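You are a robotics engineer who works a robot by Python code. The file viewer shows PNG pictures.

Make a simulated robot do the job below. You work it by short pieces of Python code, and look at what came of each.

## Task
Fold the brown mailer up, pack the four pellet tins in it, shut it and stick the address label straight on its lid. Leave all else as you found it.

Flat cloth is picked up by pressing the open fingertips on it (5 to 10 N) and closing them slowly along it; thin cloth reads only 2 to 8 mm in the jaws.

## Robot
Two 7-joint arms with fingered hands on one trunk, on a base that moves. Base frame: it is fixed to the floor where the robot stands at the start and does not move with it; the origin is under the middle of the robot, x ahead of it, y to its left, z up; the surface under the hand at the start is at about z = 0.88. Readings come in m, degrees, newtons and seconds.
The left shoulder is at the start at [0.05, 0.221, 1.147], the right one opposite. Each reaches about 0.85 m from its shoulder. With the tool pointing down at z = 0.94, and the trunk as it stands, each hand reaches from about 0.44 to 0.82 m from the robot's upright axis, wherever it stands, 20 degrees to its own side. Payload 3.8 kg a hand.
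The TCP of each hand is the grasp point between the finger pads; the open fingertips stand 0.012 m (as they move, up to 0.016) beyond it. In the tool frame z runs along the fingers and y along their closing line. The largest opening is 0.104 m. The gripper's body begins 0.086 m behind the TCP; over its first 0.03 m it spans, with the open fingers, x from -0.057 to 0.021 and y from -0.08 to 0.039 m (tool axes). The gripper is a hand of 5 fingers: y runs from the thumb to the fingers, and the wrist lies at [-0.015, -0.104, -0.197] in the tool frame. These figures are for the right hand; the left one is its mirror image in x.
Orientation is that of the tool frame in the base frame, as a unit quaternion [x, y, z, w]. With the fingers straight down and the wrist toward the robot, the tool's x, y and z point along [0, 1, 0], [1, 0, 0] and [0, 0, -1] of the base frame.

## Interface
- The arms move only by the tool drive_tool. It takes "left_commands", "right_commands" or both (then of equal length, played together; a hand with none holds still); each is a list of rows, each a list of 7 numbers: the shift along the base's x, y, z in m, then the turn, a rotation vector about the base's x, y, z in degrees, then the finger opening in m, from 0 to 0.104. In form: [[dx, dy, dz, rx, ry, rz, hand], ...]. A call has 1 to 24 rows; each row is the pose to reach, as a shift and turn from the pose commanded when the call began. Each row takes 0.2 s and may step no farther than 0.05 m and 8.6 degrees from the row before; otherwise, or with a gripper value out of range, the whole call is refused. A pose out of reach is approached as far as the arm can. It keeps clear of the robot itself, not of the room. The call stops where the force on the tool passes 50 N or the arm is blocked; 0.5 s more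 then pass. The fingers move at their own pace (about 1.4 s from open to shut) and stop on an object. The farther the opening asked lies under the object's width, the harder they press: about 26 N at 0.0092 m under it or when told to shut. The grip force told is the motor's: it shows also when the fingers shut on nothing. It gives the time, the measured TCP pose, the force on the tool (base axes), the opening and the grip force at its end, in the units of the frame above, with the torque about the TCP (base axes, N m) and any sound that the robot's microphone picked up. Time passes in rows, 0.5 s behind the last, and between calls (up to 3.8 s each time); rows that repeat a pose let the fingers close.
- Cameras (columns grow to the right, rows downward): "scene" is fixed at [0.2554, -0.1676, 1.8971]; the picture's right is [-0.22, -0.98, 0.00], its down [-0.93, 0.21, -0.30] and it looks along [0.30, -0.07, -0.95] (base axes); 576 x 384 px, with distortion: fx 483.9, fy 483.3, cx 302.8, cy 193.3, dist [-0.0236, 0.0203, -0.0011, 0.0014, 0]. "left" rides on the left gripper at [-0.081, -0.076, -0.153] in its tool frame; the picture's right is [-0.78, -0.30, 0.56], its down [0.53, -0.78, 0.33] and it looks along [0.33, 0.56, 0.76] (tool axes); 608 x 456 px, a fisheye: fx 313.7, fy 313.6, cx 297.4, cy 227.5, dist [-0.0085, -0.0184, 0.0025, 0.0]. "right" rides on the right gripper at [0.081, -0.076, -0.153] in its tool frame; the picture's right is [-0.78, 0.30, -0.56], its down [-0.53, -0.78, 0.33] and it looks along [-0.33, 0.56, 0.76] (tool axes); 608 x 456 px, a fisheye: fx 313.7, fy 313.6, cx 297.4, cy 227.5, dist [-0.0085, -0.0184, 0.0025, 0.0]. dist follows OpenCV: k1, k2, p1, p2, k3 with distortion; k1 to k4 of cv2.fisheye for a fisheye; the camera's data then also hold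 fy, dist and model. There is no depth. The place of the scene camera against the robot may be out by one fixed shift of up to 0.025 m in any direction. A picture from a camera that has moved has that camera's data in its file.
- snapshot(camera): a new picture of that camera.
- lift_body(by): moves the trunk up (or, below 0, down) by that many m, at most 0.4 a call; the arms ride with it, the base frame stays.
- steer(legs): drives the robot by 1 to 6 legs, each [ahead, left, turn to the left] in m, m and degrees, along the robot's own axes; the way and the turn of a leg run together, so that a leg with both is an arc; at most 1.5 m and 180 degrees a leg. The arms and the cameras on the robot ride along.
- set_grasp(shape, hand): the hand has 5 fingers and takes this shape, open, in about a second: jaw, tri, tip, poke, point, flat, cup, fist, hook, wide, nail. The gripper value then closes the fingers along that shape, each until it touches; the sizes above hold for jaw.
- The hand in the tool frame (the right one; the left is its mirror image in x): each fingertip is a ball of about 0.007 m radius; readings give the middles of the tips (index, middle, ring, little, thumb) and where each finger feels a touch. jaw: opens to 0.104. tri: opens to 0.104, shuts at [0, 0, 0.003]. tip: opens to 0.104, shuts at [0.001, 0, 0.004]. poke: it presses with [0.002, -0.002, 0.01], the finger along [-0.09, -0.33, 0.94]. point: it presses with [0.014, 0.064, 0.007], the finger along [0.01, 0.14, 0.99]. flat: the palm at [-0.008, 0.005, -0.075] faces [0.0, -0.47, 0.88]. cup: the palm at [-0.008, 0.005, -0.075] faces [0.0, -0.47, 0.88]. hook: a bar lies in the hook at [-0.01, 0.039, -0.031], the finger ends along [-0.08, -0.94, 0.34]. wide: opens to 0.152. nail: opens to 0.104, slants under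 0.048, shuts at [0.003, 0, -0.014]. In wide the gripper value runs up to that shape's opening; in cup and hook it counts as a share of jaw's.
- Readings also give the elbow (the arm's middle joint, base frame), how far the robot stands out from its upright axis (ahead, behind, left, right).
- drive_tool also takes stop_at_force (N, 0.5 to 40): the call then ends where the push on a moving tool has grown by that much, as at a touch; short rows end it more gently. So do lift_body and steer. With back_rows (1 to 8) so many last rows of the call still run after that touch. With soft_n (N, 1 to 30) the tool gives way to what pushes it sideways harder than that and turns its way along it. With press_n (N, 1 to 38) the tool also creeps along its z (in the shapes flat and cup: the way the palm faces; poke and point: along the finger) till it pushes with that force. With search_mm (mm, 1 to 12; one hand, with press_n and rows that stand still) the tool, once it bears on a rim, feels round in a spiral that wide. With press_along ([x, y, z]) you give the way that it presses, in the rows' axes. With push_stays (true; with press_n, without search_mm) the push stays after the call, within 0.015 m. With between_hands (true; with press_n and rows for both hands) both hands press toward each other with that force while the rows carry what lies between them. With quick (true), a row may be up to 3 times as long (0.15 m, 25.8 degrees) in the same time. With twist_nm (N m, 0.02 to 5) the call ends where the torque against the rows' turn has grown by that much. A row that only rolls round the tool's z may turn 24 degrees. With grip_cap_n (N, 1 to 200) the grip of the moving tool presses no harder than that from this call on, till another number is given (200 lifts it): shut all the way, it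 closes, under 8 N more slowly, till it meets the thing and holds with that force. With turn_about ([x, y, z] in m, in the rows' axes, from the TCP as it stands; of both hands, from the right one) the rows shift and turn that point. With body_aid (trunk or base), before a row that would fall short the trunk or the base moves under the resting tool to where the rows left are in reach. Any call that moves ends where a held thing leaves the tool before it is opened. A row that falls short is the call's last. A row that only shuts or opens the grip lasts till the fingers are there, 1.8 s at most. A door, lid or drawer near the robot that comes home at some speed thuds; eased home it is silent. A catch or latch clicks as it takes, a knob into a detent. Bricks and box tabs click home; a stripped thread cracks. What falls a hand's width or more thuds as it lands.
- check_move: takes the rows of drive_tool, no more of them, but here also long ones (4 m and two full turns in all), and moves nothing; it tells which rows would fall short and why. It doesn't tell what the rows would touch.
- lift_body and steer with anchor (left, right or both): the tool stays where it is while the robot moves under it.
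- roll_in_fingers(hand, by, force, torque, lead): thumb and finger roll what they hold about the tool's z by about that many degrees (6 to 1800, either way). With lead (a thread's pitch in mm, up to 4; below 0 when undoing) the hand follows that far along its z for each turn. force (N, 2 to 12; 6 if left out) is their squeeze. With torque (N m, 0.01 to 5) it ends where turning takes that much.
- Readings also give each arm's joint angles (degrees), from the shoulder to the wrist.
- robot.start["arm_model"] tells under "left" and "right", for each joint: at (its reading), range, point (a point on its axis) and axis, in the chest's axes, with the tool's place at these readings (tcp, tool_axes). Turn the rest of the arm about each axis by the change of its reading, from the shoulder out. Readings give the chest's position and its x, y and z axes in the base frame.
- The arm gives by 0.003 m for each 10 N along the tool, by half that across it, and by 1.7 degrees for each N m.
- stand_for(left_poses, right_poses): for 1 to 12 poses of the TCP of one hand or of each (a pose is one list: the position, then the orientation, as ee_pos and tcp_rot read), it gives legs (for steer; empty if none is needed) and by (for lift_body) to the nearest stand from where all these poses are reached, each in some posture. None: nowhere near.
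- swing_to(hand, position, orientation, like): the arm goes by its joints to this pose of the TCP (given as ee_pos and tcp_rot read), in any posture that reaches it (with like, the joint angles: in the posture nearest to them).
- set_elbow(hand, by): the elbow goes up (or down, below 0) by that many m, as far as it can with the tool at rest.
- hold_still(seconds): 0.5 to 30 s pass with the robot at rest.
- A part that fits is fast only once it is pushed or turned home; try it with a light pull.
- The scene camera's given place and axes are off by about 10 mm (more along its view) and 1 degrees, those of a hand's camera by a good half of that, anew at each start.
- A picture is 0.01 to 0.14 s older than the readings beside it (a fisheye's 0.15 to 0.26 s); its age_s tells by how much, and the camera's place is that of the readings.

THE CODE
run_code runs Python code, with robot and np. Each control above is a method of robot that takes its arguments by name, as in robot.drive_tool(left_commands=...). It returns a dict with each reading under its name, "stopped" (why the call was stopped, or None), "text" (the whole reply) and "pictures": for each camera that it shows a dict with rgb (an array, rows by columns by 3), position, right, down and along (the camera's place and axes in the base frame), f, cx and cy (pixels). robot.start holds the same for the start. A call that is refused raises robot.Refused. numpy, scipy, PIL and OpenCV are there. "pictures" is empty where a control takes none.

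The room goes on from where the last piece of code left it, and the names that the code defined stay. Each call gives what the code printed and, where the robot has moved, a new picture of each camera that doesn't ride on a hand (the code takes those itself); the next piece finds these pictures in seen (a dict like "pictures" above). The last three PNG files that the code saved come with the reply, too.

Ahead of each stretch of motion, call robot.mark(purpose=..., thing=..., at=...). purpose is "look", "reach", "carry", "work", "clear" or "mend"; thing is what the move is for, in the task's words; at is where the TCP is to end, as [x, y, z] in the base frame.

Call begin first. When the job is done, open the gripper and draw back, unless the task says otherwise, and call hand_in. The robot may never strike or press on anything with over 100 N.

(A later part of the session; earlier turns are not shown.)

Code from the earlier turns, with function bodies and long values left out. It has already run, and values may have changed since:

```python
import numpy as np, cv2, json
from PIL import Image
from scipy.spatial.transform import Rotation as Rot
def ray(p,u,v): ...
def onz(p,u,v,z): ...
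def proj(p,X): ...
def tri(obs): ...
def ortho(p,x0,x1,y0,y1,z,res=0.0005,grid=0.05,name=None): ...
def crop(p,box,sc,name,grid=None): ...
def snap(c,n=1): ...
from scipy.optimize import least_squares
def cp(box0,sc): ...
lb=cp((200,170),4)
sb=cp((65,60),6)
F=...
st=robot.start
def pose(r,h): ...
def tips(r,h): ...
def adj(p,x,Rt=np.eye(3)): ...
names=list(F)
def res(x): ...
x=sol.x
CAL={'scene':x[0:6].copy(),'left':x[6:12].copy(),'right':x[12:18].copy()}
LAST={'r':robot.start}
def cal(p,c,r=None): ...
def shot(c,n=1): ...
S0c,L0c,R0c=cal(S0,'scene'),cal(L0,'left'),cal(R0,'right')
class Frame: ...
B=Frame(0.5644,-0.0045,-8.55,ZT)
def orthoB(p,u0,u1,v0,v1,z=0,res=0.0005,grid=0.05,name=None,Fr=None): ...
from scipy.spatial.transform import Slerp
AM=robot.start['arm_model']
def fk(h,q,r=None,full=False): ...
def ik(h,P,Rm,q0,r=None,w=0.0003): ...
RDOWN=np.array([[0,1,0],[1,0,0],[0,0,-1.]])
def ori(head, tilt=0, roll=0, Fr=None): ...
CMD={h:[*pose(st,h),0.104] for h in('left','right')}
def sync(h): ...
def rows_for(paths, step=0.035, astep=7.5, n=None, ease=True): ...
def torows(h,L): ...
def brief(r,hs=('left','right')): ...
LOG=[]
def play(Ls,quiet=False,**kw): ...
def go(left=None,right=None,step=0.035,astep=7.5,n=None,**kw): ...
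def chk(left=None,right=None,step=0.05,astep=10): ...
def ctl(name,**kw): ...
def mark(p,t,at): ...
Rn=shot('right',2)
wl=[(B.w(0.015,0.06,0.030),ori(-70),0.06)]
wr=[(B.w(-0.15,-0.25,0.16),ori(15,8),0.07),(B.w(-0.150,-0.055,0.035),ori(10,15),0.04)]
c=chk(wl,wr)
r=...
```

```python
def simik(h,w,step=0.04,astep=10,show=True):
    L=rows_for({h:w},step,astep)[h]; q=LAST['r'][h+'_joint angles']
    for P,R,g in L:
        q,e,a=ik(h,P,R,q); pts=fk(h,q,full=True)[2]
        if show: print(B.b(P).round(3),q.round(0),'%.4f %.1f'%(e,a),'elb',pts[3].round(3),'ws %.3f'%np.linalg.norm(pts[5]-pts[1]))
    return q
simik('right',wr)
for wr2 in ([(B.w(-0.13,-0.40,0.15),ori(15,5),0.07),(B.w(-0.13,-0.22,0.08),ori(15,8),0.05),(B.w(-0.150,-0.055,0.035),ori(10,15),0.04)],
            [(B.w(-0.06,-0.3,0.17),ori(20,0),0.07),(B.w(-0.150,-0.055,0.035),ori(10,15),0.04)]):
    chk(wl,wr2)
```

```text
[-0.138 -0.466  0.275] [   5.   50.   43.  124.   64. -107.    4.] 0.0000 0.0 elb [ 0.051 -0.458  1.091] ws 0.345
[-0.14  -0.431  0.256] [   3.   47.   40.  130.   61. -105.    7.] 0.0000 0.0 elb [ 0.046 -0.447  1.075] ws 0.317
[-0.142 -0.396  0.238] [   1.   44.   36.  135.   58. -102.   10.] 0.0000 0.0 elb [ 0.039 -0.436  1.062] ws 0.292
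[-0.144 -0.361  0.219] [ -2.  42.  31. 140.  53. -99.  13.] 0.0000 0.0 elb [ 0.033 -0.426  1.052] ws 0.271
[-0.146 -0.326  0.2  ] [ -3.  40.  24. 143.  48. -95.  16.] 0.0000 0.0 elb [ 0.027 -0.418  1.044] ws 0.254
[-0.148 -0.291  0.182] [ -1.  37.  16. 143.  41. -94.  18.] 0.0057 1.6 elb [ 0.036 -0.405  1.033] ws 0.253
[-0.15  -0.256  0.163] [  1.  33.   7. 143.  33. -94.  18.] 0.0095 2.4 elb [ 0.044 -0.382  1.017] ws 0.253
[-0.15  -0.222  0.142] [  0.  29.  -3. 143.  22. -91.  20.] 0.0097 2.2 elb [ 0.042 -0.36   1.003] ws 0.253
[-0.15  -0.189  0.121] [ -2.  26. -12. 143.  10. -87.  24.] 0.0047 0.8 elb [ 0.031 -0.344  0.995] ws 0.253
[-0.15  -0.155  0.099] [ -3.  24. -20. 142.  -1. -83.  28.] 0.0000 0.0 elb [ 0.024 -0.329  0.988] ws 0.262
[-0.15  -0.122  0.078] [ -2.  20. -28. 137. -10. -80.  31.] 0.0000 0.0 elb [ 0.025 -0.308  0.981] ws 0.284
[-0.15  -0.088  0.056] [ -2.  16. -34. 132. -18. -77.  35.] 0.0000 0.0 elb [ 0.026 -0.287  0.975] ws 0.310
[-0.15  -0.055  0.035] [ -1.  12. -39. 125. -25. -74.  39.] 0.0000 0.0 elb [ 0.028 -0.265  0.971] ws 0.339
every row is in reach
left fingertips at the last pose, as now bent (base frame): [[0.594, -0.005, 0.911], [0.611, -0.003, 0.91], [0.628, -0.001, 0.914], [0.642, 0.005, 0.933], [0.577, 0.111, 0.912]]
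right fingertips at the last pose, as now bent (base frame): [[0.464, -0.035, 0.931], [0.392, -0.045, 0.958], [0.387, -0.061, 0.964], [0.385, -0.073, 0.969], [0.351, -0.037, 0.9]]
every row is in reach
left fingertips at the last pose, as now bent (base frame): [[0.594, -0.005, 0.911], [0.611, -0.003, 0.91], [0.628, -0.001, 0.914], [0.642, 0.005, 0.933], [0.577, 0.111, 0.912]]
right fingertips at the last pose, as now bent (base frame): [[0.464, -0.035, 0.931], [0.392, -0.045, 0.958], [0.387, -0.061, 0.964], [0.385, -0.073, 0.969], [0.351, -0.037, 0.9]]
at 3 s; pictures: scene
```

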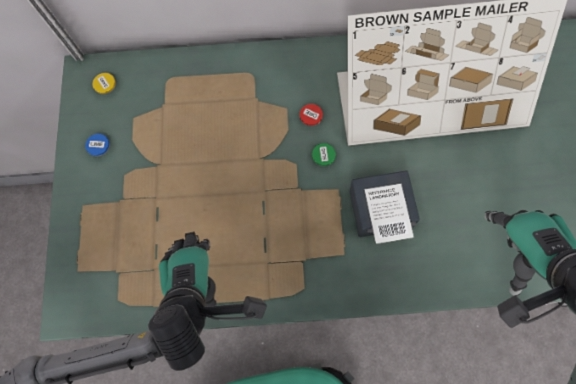

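```python
wr=[(B.w(-0.10,-0.3,0.16),ori(20,3),0.07),(B.w(-0.150,-0.055,0.035),ori(10,15),0.04)]
c=chk(wl,wr)
if 'every row is in reach' in c['text']:
    mark('reach','brown mailer',wr[-1][0])
    r=go(wl,wr)
    print(r['right_fingertips'],r['left_fingertips'],r['right_elbow'],r['left_elbow'])
    R1=shot('right',2);L1=shot('left',2)
    crop(R1,(0,0,608,456),2,'a.png',50);crop(L1,(0,0,608,456),2,'b.png',50)
```

```text
every row is in reach
left fingertips at the last pose, as now bent (base frame): [[0.594, -0.005, 0.911], [0.611, -0.003, 0.91], [0.628, -0.001, 0.914], [0.642, 0.005, 0.933], [0.577, 0.111, 0.912]]
right fingertips at the last pose, as now bent (base frame): [[0.464, -0.035, 0.931], [0.392, -0.045, 0.958], [0.387, -0.061, 0.964], [0.385, -0.073, 0.969], [0.351, -0.037, 0.9]]
t 6.7 stopped: None
  left box [0.0162 0.06   0.0316] err [ 1.1464 -0.2031  1.6   ] ang 0.2 F [-0.2372 -0.4402  0.4   ] w 0.0614 gf 0.0 q [68.1, 19.3, -69.8, 51.1, 96.4, -62.5, -59.2]
  right box [-0.1515 -0.054   0.0345] err [-1.29    1.1879 -0.5   ] ang 0.5 F [ 0.351   0.3561 -0.1   ] w 0.0408 gf 0.1 q [5.9, 19.5, -45.1, 125.0, -21.8, -77.7, 47.7]
  | left joints allow a turn about the tool's z of: [20.0, -160.0]
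  | right joints allow a turn about the tool's z of: [50.0, -270.0]
[[0.0016, 0.0268, -0.0143], [-0.0088, -0.0039, -0.0468], [-0.0251, -0.007, -0.0568], [-0.0369, -0.0076, -0.062], [0.0014, -0.0279, -0.0152]] [[-0.0062, 0.038, 0.0038], [0.0112, 0.037, 0.0037], [0.0269, 0.0379, 0.0], [0.0413, 0.036, -0.0114], [0.0004, -0.0381, 0.003]] [0.0598, -0.2988, 0.9821] [0.2853, 0.2926, 1.1549]
at 7 s; pictures: scene, a.png, b.png
```

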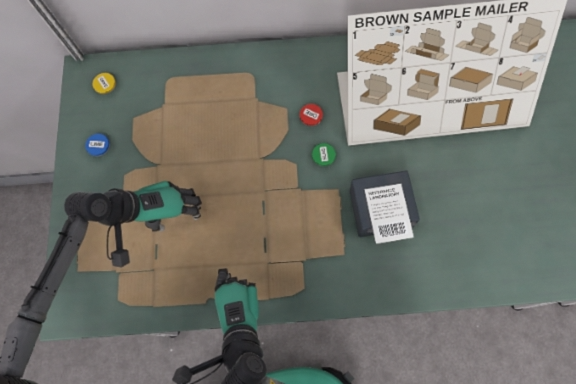

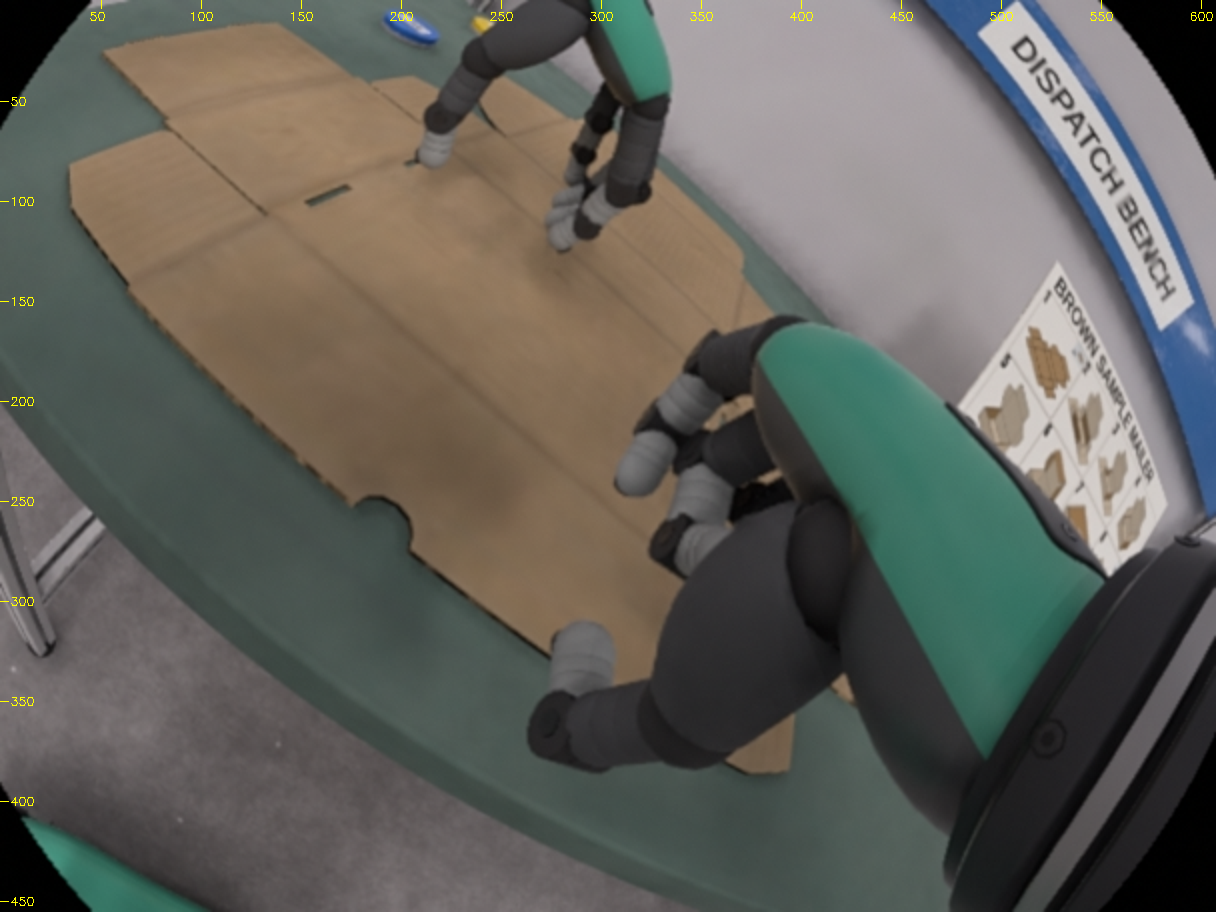

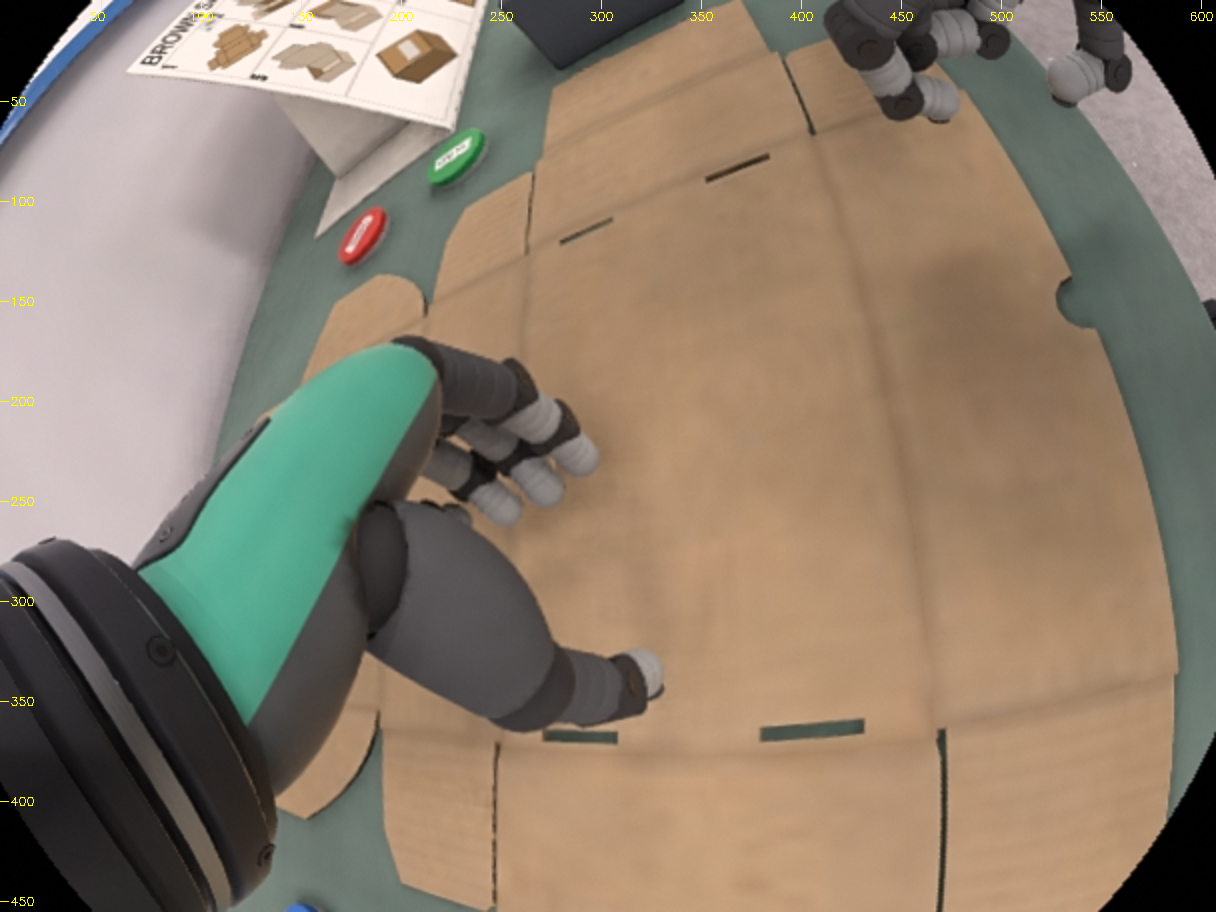

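```python
def view(p,X,fov=30,size=900,name=None,marks=None,lines=None,up=(0,0,1)):
    o=np.array(p['position']); a=np.array(X)-o; a/=np.linalg.norm(a)
    rt=np.cross(a,up); rt/=np.linalg.norm(rt); dn=np.cross(a,rt)
    f=size/2/np.tan(np.radians(fov/2)); g=(np.arange(size)-size/2+.5)/f
    U,V=np.meshgrid(g,g)
    D=a+U.ravel()[:,None]*rt+V.ravel()[:,None]*dn
    uv=proj(p,o+D).astype(np.float32)
    im=cv2.remap(np.ascontiguousarray(p['rgb']),uv[:,0].reshape(U.shape),uv[:,1].reshape(U.shape),cv2.INTER_CUBIC)
    q={'position':o,'right':rt,'down':dn,'along':a,'f':f,'fy':f,'cx':size/2-.5,'cy':size/2-.5,'dist':np.zeros(5),'model':'radial','rgb':im.copy()}
    if marks is not None:
        for m in proj(q,marks): cv2.drawMarker(im,(int(round(m[0])),int(round(m[1]))),(255,0,0),cv2.MARKER_CROSS,12,1)
    if lines is not None:
        for l in lines:
            if np.any((np.array(l)-o)@a<0.02): continue
            cv2.polylines(im,[np.round(proj(q,l)*8).astype(np.int32)],True,(0,255,255),1,cv2.LINE_AA,3)
    if name: Image.fromarray(im).save(name)
    q['im']=im
    return q
L1=shot('left',4)
T=tips(LAST['r'],'right'); print(B.b(T))
V1=view(L1,(T[0]+T[4])/2,28,1000,'a.png',marks=T)
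a=orthoB(L1,-0.22,0.20,-0.30,0.22,res=0.0005,grid=0.02,name='b.png')
a=orthoB(R1,-0.22,0.10,-0.15,0.30,res=0.0004,grid=0.02,name='c.png')
```

```text
[[-0.1298 -0.0485  0.0552]
 [-0.1656 -0.0651  0.0788]
 [-0.1683 -0.082   0.0878]
 [-0.1682 -0.0939  0.0927]
 [-0.1821 -0.0578  0.042 ]]
at 7 s; pictures: a.png, b.png, c.png
```

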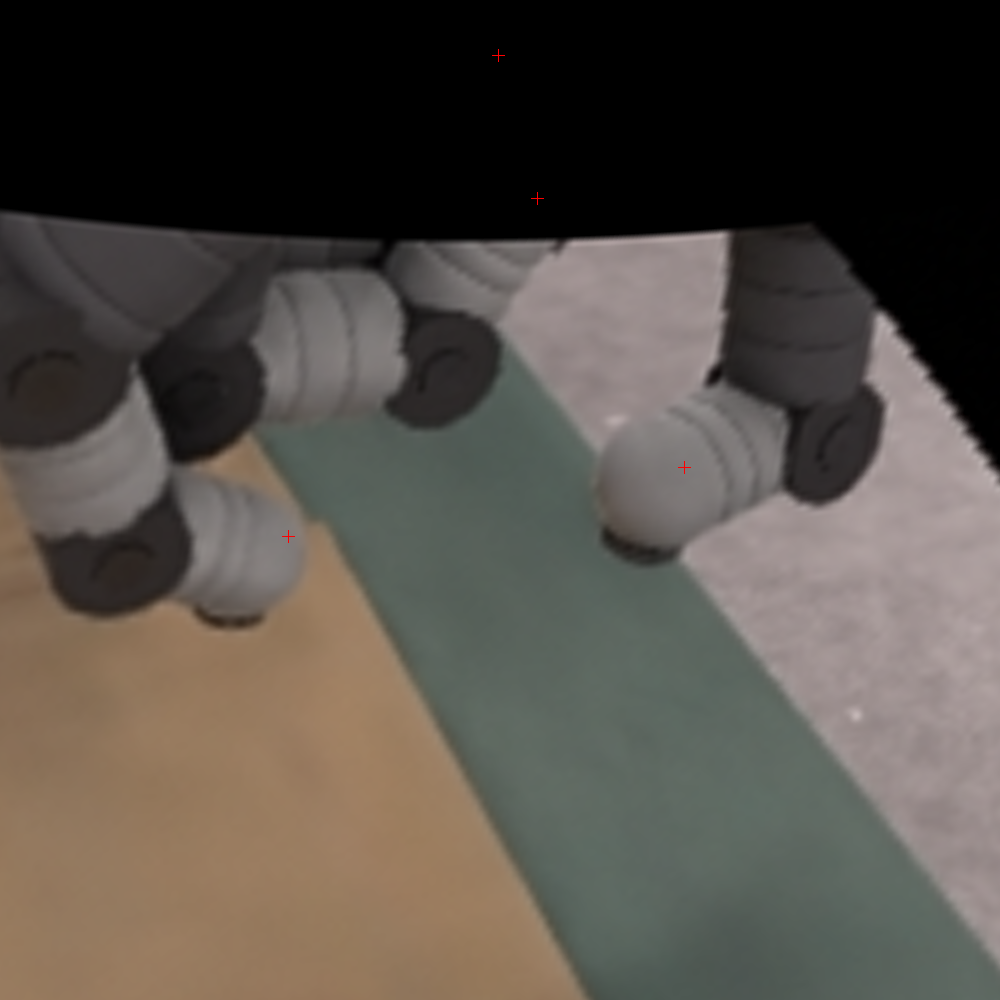

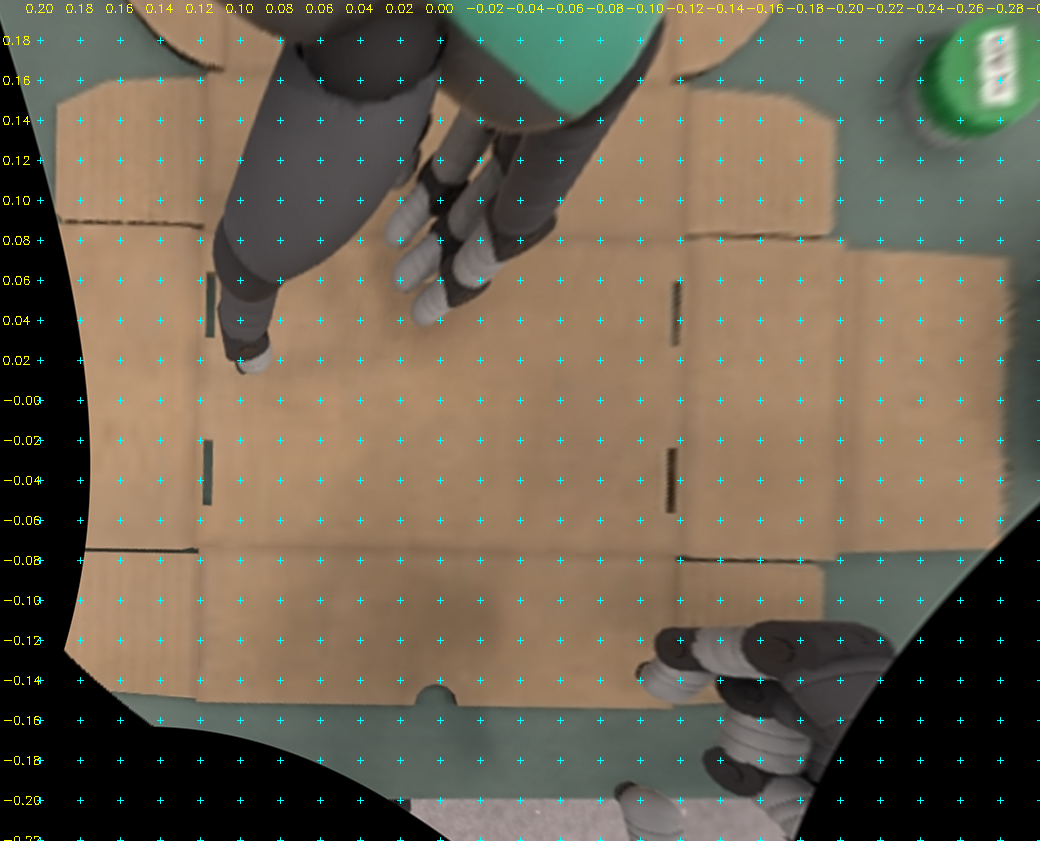

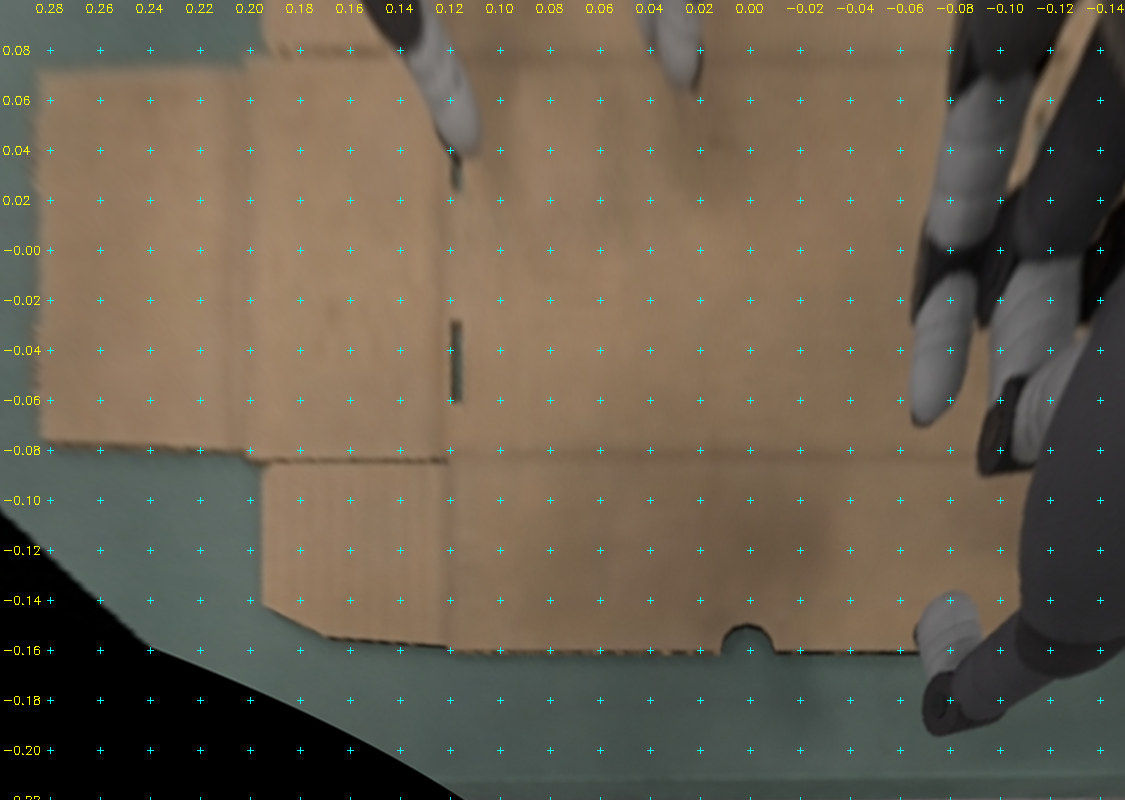

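```python
MP={'dustR1':(0.2808,-0.1807),'dustL1':(0.2808,0.1807),'dustR2':(0.2265,-0.1812),'earBR1':(0.1392,-0.1953),'earBL1':(0.1392,0.1953),'earFR1':(-0.1392,-0.1953),'earFL1':(-0.1392,0.1953),
'earBR2':(0.0851,-0.195),'inRfar':(0.0734,-0.2841),'inRnear':(-0.0734,-0.2841),'inLfar':(0.0734,0.2841),'inLnear':(-0.0734,0.2841),
'cutBR':(0.081,-0.1212),'cutFR':(-0.081,-0.1212),'cutBL':(0.081,0.1212),'cutFL':(-0.081,0.1212),
'slotBR':(0.0418,-0.1168),'slotFR':(-0.0418,-0.1168),'slotBL':(0.0418,0.1168),'slotFL':(-0.0418,0.1168),'lidBL':(0.1592,0.113),'lidBR':(0.1592,-0.113),'lidFR':(0.3123,-0.1125),'notch':(-0.1465,0)}
VIEWS=[] # (calibrated picture, {name:uv})
for k,p in enumerate((S0c,L0c,R0c)):
    VIEWS.append((p,{n:F[n][1+k] for n in F if F[n][1+k] is not None}))
VIEWS[0][1].update({'inLfar':sb(106,874),'inLnear':sb(75,1270),'earBL1':sb(355,694),'earFL1':sb(317,1442),'cutFL':sb(538,1261)})
VIEWS[1][1].update({'notch':lb(687,659)})
def o2p(p,u1,v1,res,d): return {n:proj(p,B.w(u1-r*res,v1-c*res,0))[0] for n,(c,r) in d.items()}
VIEWS.append((L1,o2p(L1,0.20,0.22,0.0005,{'slotBL':(210.5,304.5),'slotFL':(207.5,472.5),'slotBR':(676.5,313.5),'slotFR':(671.5,480.5),'cutBL':(204,226),'cutFL':(199,551),'cutBR':(687,237),'cutFR':(677,557),'earBR1':(837,124),'earBL1':(57,105),'inRfar':(1007,259),'notch':(435,685)})))
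VIEWS.append((R1,o2p(R1,0.10,0.30,0.0004,{'slotFL':(456,361),'cutFL':(448,461),'earFL1':(263,604),'notch':(748,624),'inLnear':(41,440),'inLfar':(40,70)})))
free=['card','labFL','labNL','labFR','labNR','red','green']
FX={n:x[19+3*names.index(n):22+3*names.index(n)].copy() for n in free}
def bundle(extra=None,zprior=(0.8828,0.004)):
    nv=len(VIEWS)
    def unpack(y):
        C={'scene':y[0:6],'left':y[6:12],'right':y[12:18]}
        Fr=Frame(y[18],y[19],y[20],y[21]); s=y[22]
        X={n:y[23+3*i:26+3*i] for i,n in enumerate(free)}
        N=y[23+3*len(free):].reshape(nv,6)
        return C,Fr,s,X,N
    def res(y):
        C,Fr,s,X,N=unpack(y); out=[]
        for k,(p,obs) in enumerate(VIEWS):
            c=adj(p['raw'],C[p['cam']]+(0 if p['cam']=='scene' else N[k]),p['Rt'])
            for n,uv in obs.items():
                Xw=Fr.w(MP[n][0]*s,MP[n][1]*s,0) if n in MP else (X[n] if n in X else extra[n])
                out.append((proj(c,Xw)[0]-uv)/(0.6 if (n in MP or n in X) else 2.0))
            out+=[N[k,:3]/0.0007,N[k,3:]/0.003]
        out+=[y[0:3]/0.018,y[3:6]/0.012,y[6:9]/0.004,y[9:12]/0.008,y[12:15]/0.004,y[15:18]/0.008,[(y[21]-zprior[0])/zprior[1]]]
        return np.concatenate(out)
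    y0=np.r_[CAL['scene'],CAL['left'],CAL['right'],B.o[0],B.o[1],B.yaw,B.o[2],1,np.concatenate([FX[n] for n in free]),np.zeros(6*nv)]
    so=least_squares(res,y0,loss='soft_l1',x_scale='jac'); C,Fr,s,X,N=unpack(so.x)
    sd=np.sqrt(np.diag(np.linalg.inv(so.jac.T@so.jac)))
    print('cost',so.cost,len(so.fun)); print(C); print(Fr.o,Fr.yaw,s,'sd',sd[18:23]); print(N)
    return C,Fr,s,X
C,Fr,s,X=bundle()
```

```text
cost 28.986364326673048 237
{'scene': array([ 0.026 ,  0.0064,  0.0048,  0.0075, -0.0038,  0.0109]), 'left': array([-0.0013, -0.0021, -0.0025, -0.006 , -0.0048, -0.007 ]), 'right': array([-0.0072,  0.0056,  0.0036, -0.0021, -0.0008,  0.0053])}
[ 0.5659 -0.008   0.8812] -8.428904684134364 1.001335378321675 sd [0.0012 0.0012 0.2018 0.003  0.0034]
[[-0.      0.      0.     -0.     -0.     -0.    ]
 [ 0.0001 -0.     -0.      0.0007  0.0023  0.0032]
 [-0.     -0.0001 -0.     -0.0007  0.0006  0.0008]
 [-0.0001 -0.     -0.0001 -0.0015 -0.0041 -0.0149]
 [-0.0001  0.0002  0.0001  0.0004 -0.0007 -0.0001]]
at 7 s; pictures: none, as the robot has not moved
```

```python
CAL=C; B=Fr; FX=X
def recal(p): 
    q=adj(p['raw'],CAL[p['cam']],p['Rt']); q['raw']=p['raw']; q['cam']=p['cam']; q['Rt']=p['Rt']; return q
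L1=recal(L1); R1=shot('right',4); S0c=recal(S0c); L0c=recal(L0c); R0c=recal(R0c)
print(LAST['r']['robot x, y, heading'])
T=tips(LAST['r'],'right')
V1=view(L1,(T[0]+T[4])/2,28,1000,'a.png',marks=T)
V2=view(R1,(T[0]+T[4])/2,40,1100,'b.png',marks=T)
```

```text
[-0.0003, -0.0046, -0.2]
at 7 s; pictures: a.png, b.png
```

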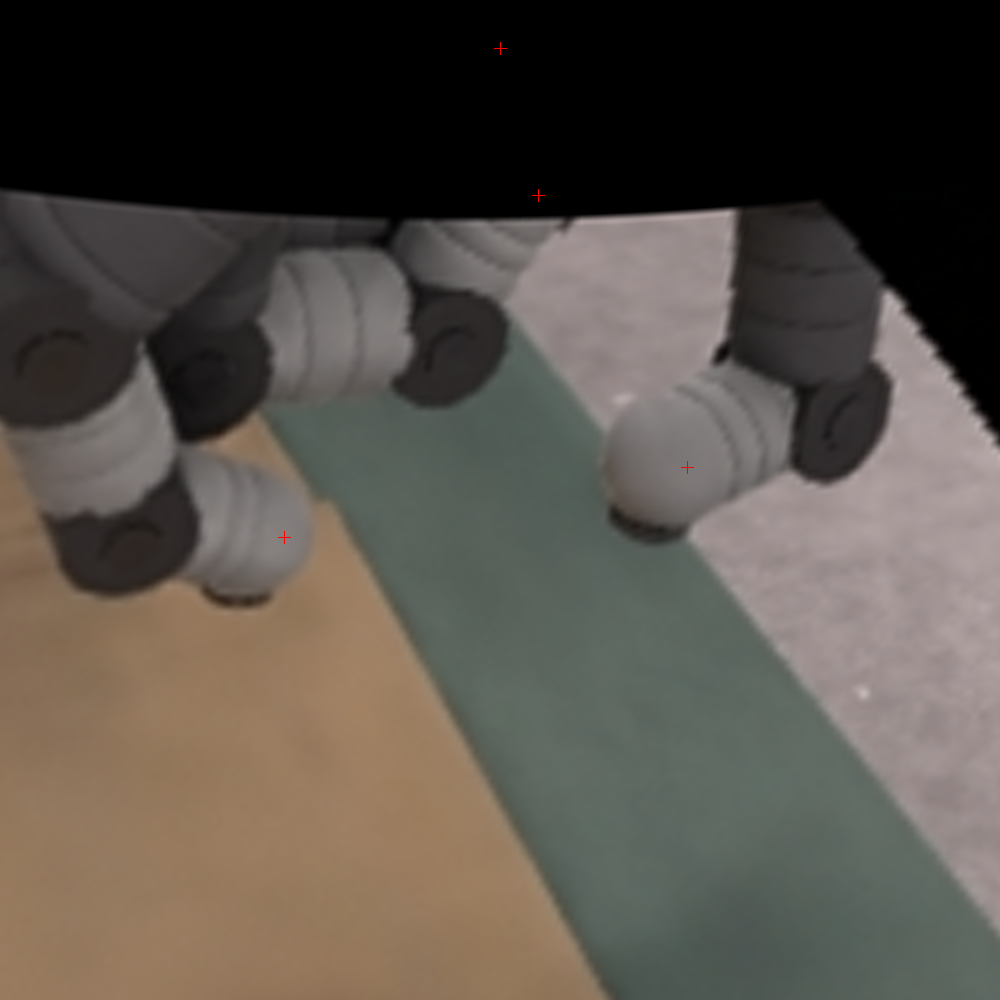

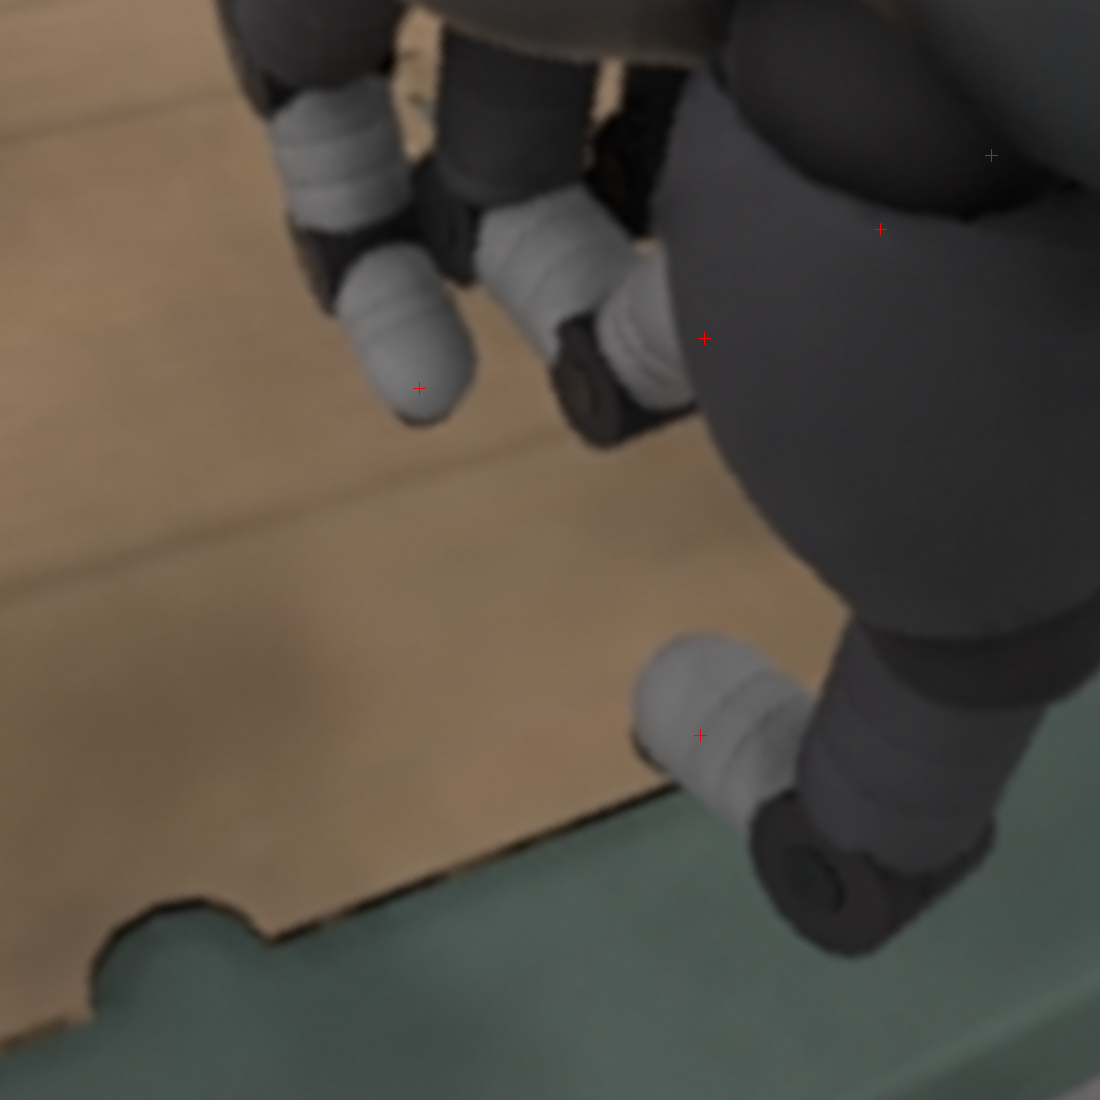

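```python
P,R=pose(LAST['r'],'right')
for n,a,b in [('thumb ball',(675,458),(703,702)),('thumb joint side',(848,420),(815,875)),('idx ball',(252,530),(417,360)),('idx joint side',(130,550),(312,270)),('mid joint side',(455,350),(583,392)),('thumb nail',(648,532),(645,750)),('idx nail',(240,598),(418,420))]:
    X_,e=tri([(V1,*a),(V2,*b)]); print(n,(X_-P)@R,e)
```

```text
thumb ball [ 0.0003 -0.0259 -0.0167] [0.0007257445216639717, 0.0007257445216639944]
thumb joint side [ 0.0054 -0.0477 -0.0221] [0.0005501022218161427, 0.0005501022218159781]
idx ball [ 0.0001  0.0301 -0.015 ] [0.00026487320426210717, 0.00026487320426229664]
idx joint side [ 0.0051  0.0463 -0.0182] [8.973176442566228e-05, 8.973176442583302e-05]
mid joint side [-0.0044  0.0059 -0.0312] [0.00013142975200628539, 0.00013142975200630715]
thumb nail [ 0.0031 -0.0235 -0.0073] [0.0004005284285976447, 0.00040052842859763637]
idx nail [-0.0006  0.0291 -0.0053] [0.00022017007882635321, 0.00022017007882650552]
at 7 s; pictures: none, as the robot has not moved
```

```python
def at(pt,R,tp): # TCP so that the tool point tp lies at the box point pt
    return B.w(pt)-R@np.array(tp)
NT=np.array([0.001,-0.019,-0.006])
Rr=ori(10,7)
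mark('reach','brown mailer',B.w(0.015,0.06,0.011))
Pl=CMD['left'][0].copy(); Pl[2]=B.o[2]+0.019
go([(Pl,None,None)],[(at((-0.168,-0.055,0.008),Rr,NT),Rr,0.04)],step=0.012,astep=3)
mark('work','brown mailer',B.w(0.015,0.06,0.011))
r=go([(Pl-[0,0,0.016],None,None)],step=0.003,stop_at_force=3)
print(r['left_ee_pos'],r['left_fingertips'])
```

```text
t 7.9 stopped: None
  left box [0.0136 0.0633 0.02  ] err [ 0.5464 -0.0031  0.9636] ang 0.1 F [ 0.1722 -0.4799 -0.4   ] w 0.0612 gf 0.0 q [67.0, 18.6, -69.6, 49.6, 96.1, -61.5, -60.5]
  right box [-0.1498 -0.0524  0.0042] err [-1.2046  0.3459 -0.1966] ang 0.3 F [-0.381  -0.1576 -0.3   ] w 0.0406 gf 0.0 q [7.4, 17.6, -42.6, 119.4, -14.4, -79.0, 45.1]
  | left joints allow a turn about the tool's z of: [10.0, -160.0]
  | right joints allow a turn about the tool's z of: [60.0, -250.0]
t 9.3 stopped: stopped in row 5 (left hand): the force on the tool changed by as much as was asked; the commanded pose now lies on the row's line, as far along as the tool got
  left box [0.0143 0.0621 0.0126] err [ 1.0464 -1.3031  9.5636] ang 0.2 F [-0.4213 -0.5679  1.    ] w 0.0608 gf 0.2 q [66.5, 18.0, -69.3, 48.5, 96.0, -61.2, -61.4]
  right box [-0.15   -0.0525  0.0042] err [-1.4046  0.2459 -0.1966] ang 0.3 F [-0.2272  0.1685  0.    ] w 0.0406 gf 0.1 q [7.3, 17.6, -42.6, 119.5, -14.4, -79.0, 45.1]
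  | left_touch: [[-0.0093, 0.0401, 0.012], [0.0075, 0.0357, 0.0125], -, -, -]
  | left joints allow a turn about the tool's z of: [10.0, -150.0]
  | stopped in row 5 (left hand): the force on the tool changed by as much as was asked; the commanded pose now lies on the row's line, as far along as the tool got
[0.5892, 0.0513, 0.8938] [[-0.0063, 0.0373, 0.0043], [0.0112, 0.037, 0.0037], [0.0269, 0.0379, 0.0], [0.0413, 0.036, -0.0114], [0.0004, -0.0381, 0.003]]
at 9 s; pictures: scene
```

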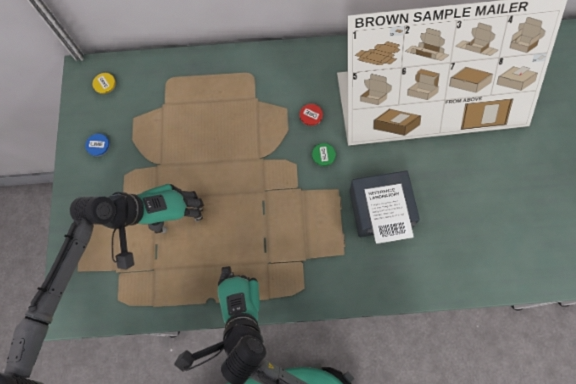

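```python
def still(h,n=3,g=None): return {h:[(CMD[h][0],CMD[h][1],CMD[h][2] if g is None else g)]*n}
r=play(still('left',4),press_n=12,push_stays=True)
mark('reach','brown mailer',at((-0.168,-0.055,-0.002),Rr,NT))
r=go(None,[(CMD['right'][0]-[0,0,0.016],None,None)],step=0.003,stop_at_force=2.5)
print(r['right_fingertips']); P,R=pose(r,'right'); print('nail',B.b(P+R@NT))
R2=shot('right',2); L2=shot('left',2)
T=tips(r,'right')
view(L2,T[4],24,800,'a.png');view(R2,T[4],30,800,'b.png');
```

```text
t 10.4 stopped: None
  left box [0.014  0.0632 0.0132] err [-0.1  1.2  0.6] ang 0.3 F [ 1.982   2.3155 13.4   ] w 0.0604 gf 0.0 q [66.4, 17.7, -69.0, 47.9, 95.9, -60.9, -61.7]
  right box [-0.1506 -0.0523  0.0041] err [-2.0046  0.5459 -0.2966] ang 0.3 F [ 0.0989  0.0147 -0.1   ] w 0.0406 gf 0.1 q [7.3, 17.6, -42.6, 119.4, -14.4, -78.9, 45.1]
  | left_mean force: [0.79, 0.64, 8.92]
  | left_still pressing with: 12
  | left_touch: [[-0.01, 0.0395, 0.0122], [0.0085, 0.0356, 0.0116], -, -, [-0.0042, -0.044, 0.0109]]
  | right_mean force: [0.0, -0.02, -0.03]
  | left joints allow a turn about the tool's z of: [10.0, -150.0]
t 12.1 stopped: stopped in row 6 (right hand): the force on the tool changed by as much as was asked; the commanded pose now lies on the row's line, as far along as the tool got
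  left box [0.0139 0.0636 0.0132] err [-0.1  0.4  0. ] ang 0.1 F [-0.5936  2.6415 12.2   ] w 0.06 gf 0.1 q [66.4, 17.7, -69.0, 47.8, 96.0, -61.0, -61.8]
  right box [-0.152  -0.052  -0.0047] err [-3.3046  1.0459  6.9034] ang 0.3 F [-0.2968 -0.044   1.4   ] w 0.0406 gf 0.0 q [6.8, 17.8, -42.7, 118.3, -14.8, -77.4, 45.6]
  | left_still pressing with: 12
  | left_touch: [-, [0.0083, 0.0366, 0.0119], -, -, [-0.0042, -0.0429, 0.0099]]
  | right_touch: [-, -, -, -, [-0.003, -0.03, -0.0069]]
  | right joints allow a turn about the tool's z of: [60.0, -250.0]
  | stopped in row 6 (right hand): the force on the tool changed by as much as was asked; the commanded pose now lies on the row's line, as far along as the tool got
[[0.0016, 0.0268, -0.0143], [-0.0088, -0.0039, -0.0468], [-0.025, -0.0074, -0.0552], [-0.0369, -0.0076, -0.062], [0.0014, -0.0279, -0.0152]]
nail [-0.1714 -0.0544 -0.0012]
at 12 s; pictures: scene, a.png, b.png
```

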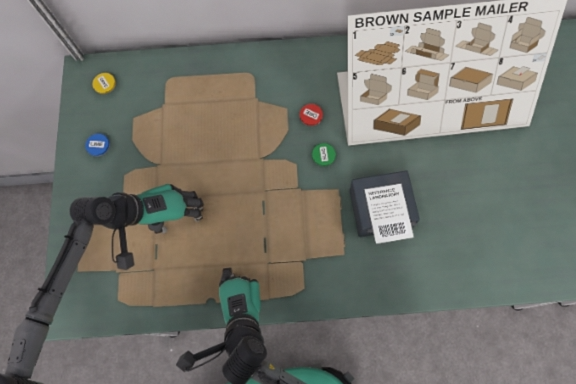

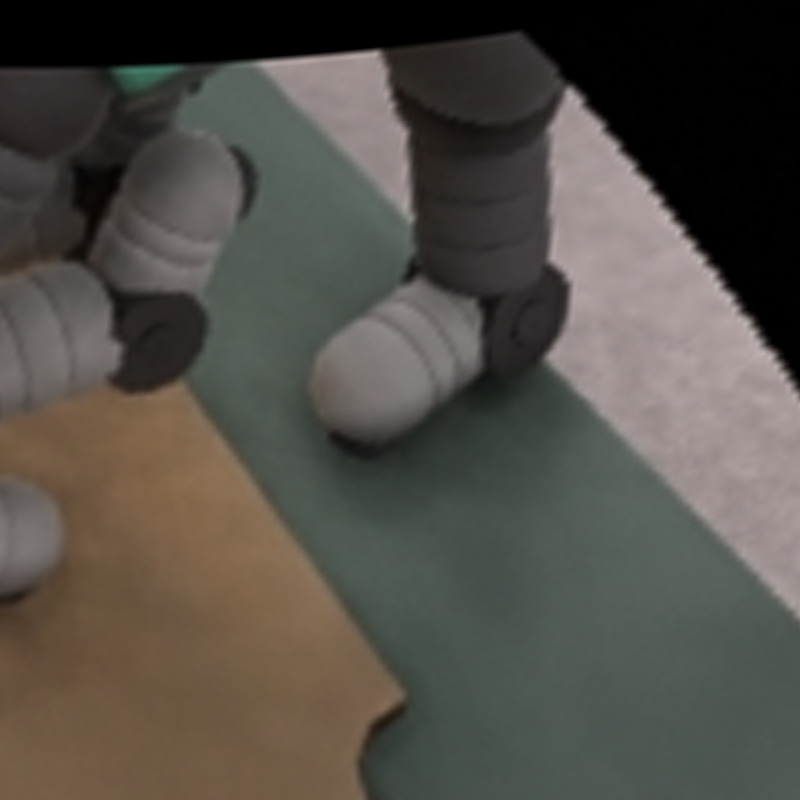

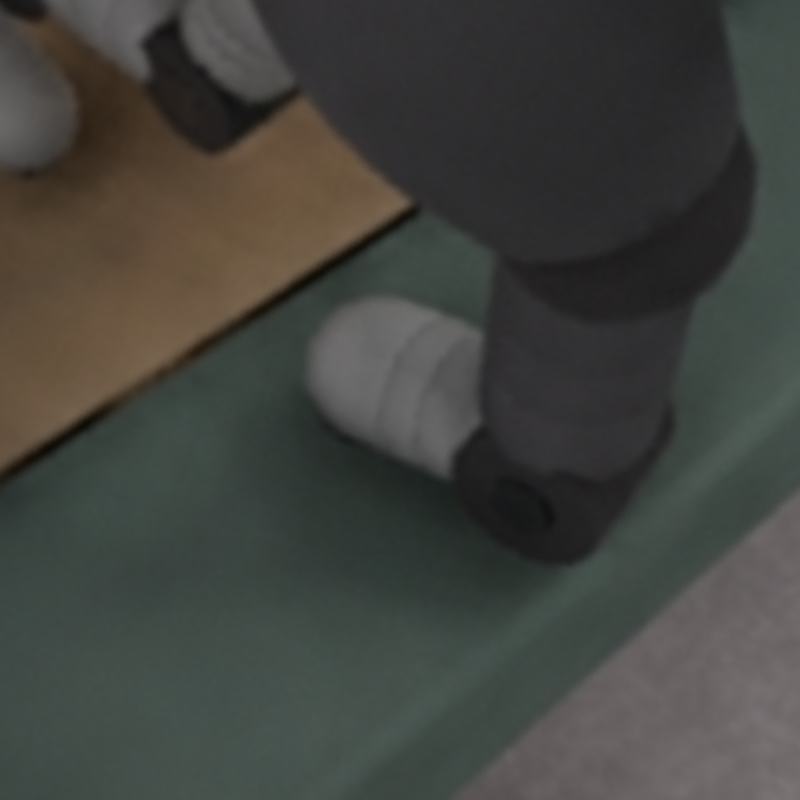

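```python
def du(u=0,v=0,z=0): return B.R@np.array([u,v,z])
mark('work','brown mailer',CMD['right'][0]+du(0.018))
r=go(None,[(CMD['right'][0]+du(0.018),None,None)],step=0.003,press_n=3,press_along=[0,0,-1],stop_at_force=7)
print(r['right_fingertips']); P,R=pose(r,'right'); print('nail',B.b(P+R@NT))
R2=shot('right',2); L2=shot('left',2)
T=tips(r,'right')
view(L2,T[4],30,800,'a.png');view(R2,T[4],40,800,'b.png');
```

```text
t 14.1 stopped: stopped in row 6 (right hand): the force on the tool changed by as much as was asked; the commanded pose now lies on the row's line, as far along as the tool got
  left box [0.014  0.0636 0.0134] err [0.  0.4 0.2] ang 0.2 F [ 1.0624  2.3815 10.4   ] w 0.0588 gf 0.0 q [66.3, 17.7, -68.9, 47.8, 96.0, -60.9, -61.9]
  right box [-0.1364 -0.0529 -0.0046] err [-2.5056 -0.4615  0.1   ] ang 0.3 F [-4.2499 -1.3374  1.5   ] w 0.0407 gf 0.0 q [8.7, 17.1, -41.6, 116.0, -12.9, -76.8, 44.4]
  | left_still pressing with: 12
  | left_touch: [-, [0.0079, 0.0369, 0.0126], -, -, [-0.0048, -0.0417, 0.0124]]
  | right_touch: [-, -, -, -, [-0.0012, -0.0249, -0.0069]]
  | right joints allow a turn about the tool's z of: [60.0, -240.0]
  | stopped in row 6 (right hand): the force on the tool changed by as much as was asked; the commanded pose now lies on the row's line, as far along as the tool got
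[[0.0016, 0.0268, -0.0143], [-0.0088, -0.0039, -0.0468], [-0.025, -0.0074, -0.0552], [-0.0369, -0.0076, -0.062], [0.002, -0.0287, -0.0149]]
nail [-0.1558 -0.0553 -0.001 ]
at 14 s; pictures: scene, a.png, b.png
```

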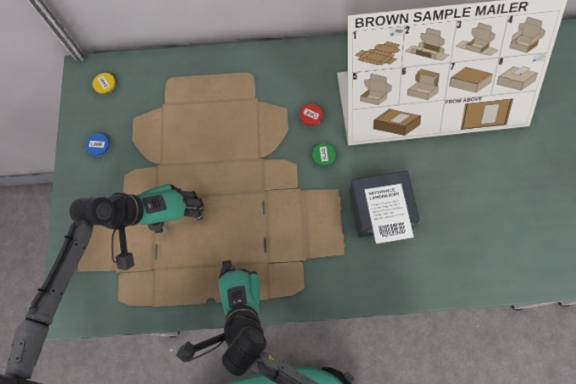

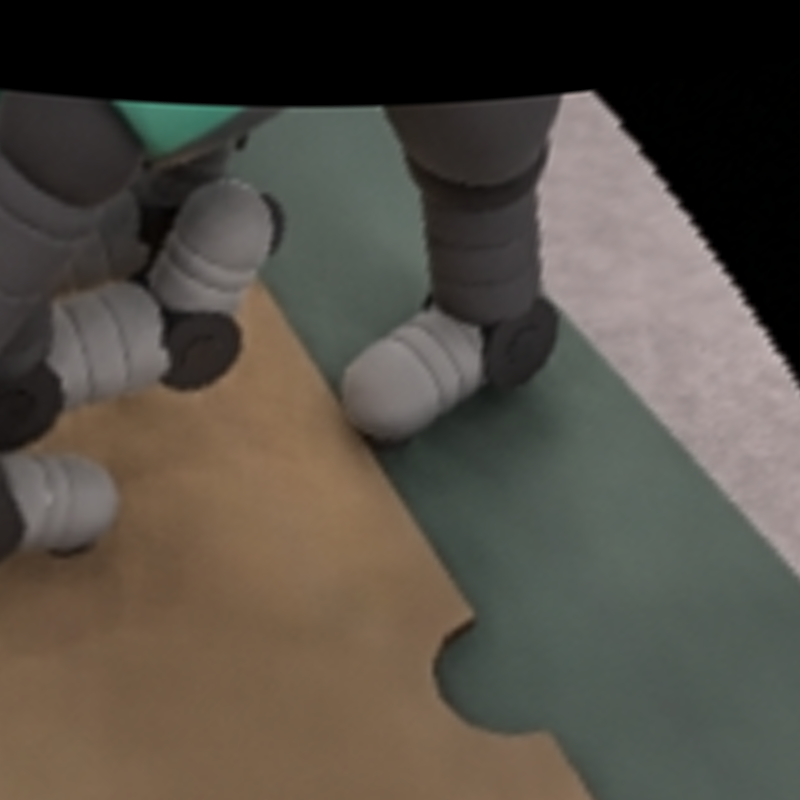

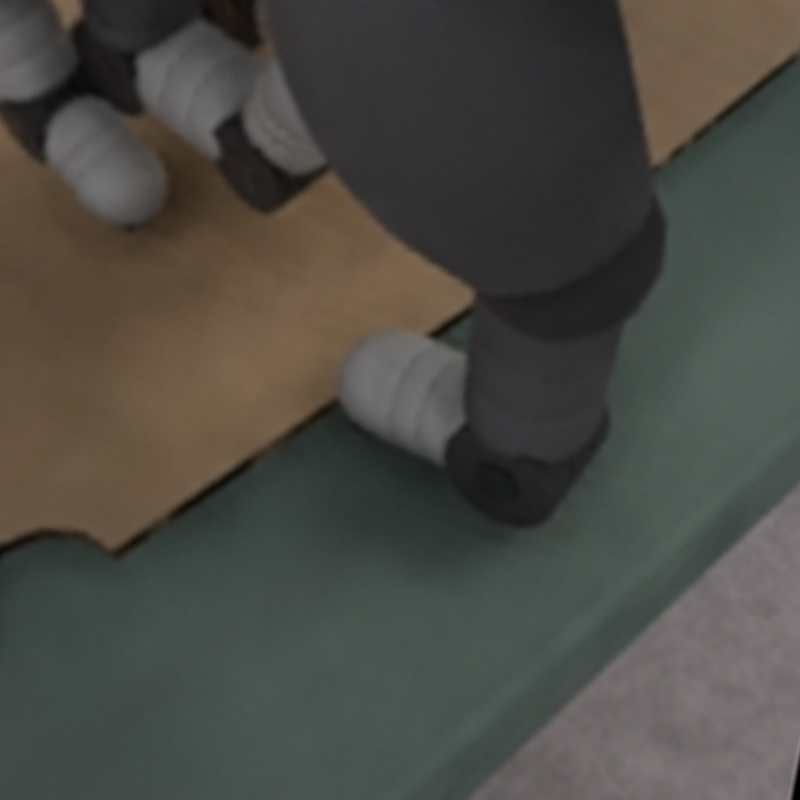

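```python
P0=CMD['right'][0].copy()
w=[(P0+du(0.078*(1-np.cos(a))+0.0003,0,0.078*np.sin(a)),None,None) for a in np.radians([4,8,12,16,20])]
mark('work','brown mailer',w[-1][0])
r=go(None,w,step=0.006)
print(r['right_fingertips']); P,R=pose(r,'right'); print('nail',B.b(P+R@NT))
R2=shot('right',2); L2=shot('left',2)
T=tips(r,'right')
crop(L2,(0,0,608,456),2,'a.png');view(R2,T[4],60,800,'b.png');
```

```text
t 15.6 stopped: None
  left box [0.0145 0.063  0.0132] err [ 0.4 -0.3  0. ] ang 0.2 F [ 1.3922  1.5205 10.7   ] w 0.0584 gf 0.1 q [66.4, 17.6, -69.0, 47.7, 96.0, -61.1, -61.8]
  right box [-0.1289 -0.0535  0.0214] err [ 2.3501 -0.9665 -0.6776] ang 0.3 F [ 0.3994 -0.6485  0.1   ] w 0.0407 gf 0.1 q [10.7, 16.2, -40.5, 118.2, -11.4, -80.6, 42.3]
  | left_still pressing with: 12
  | left_touch: [-, [0.0087, 0.0362, 0.0125], -, -, [-0.0041, -0.0409, 0.0109]]
  | right joints allow a turn about the tool's z of: [60.0, -240.0]
[[0.0016, 0.0268, -0.0143], [-0.0088, -0.0039, -0.0468], [-0.025, -0.0074, -0.0552], [-0.0369, -0.0076, -0.062], [0.0022, -0.0277, -0.0154]]
nail [-0.1484 -0.0559  0.0249]
at 16 s; pictures: scene, a.png, b.png
```

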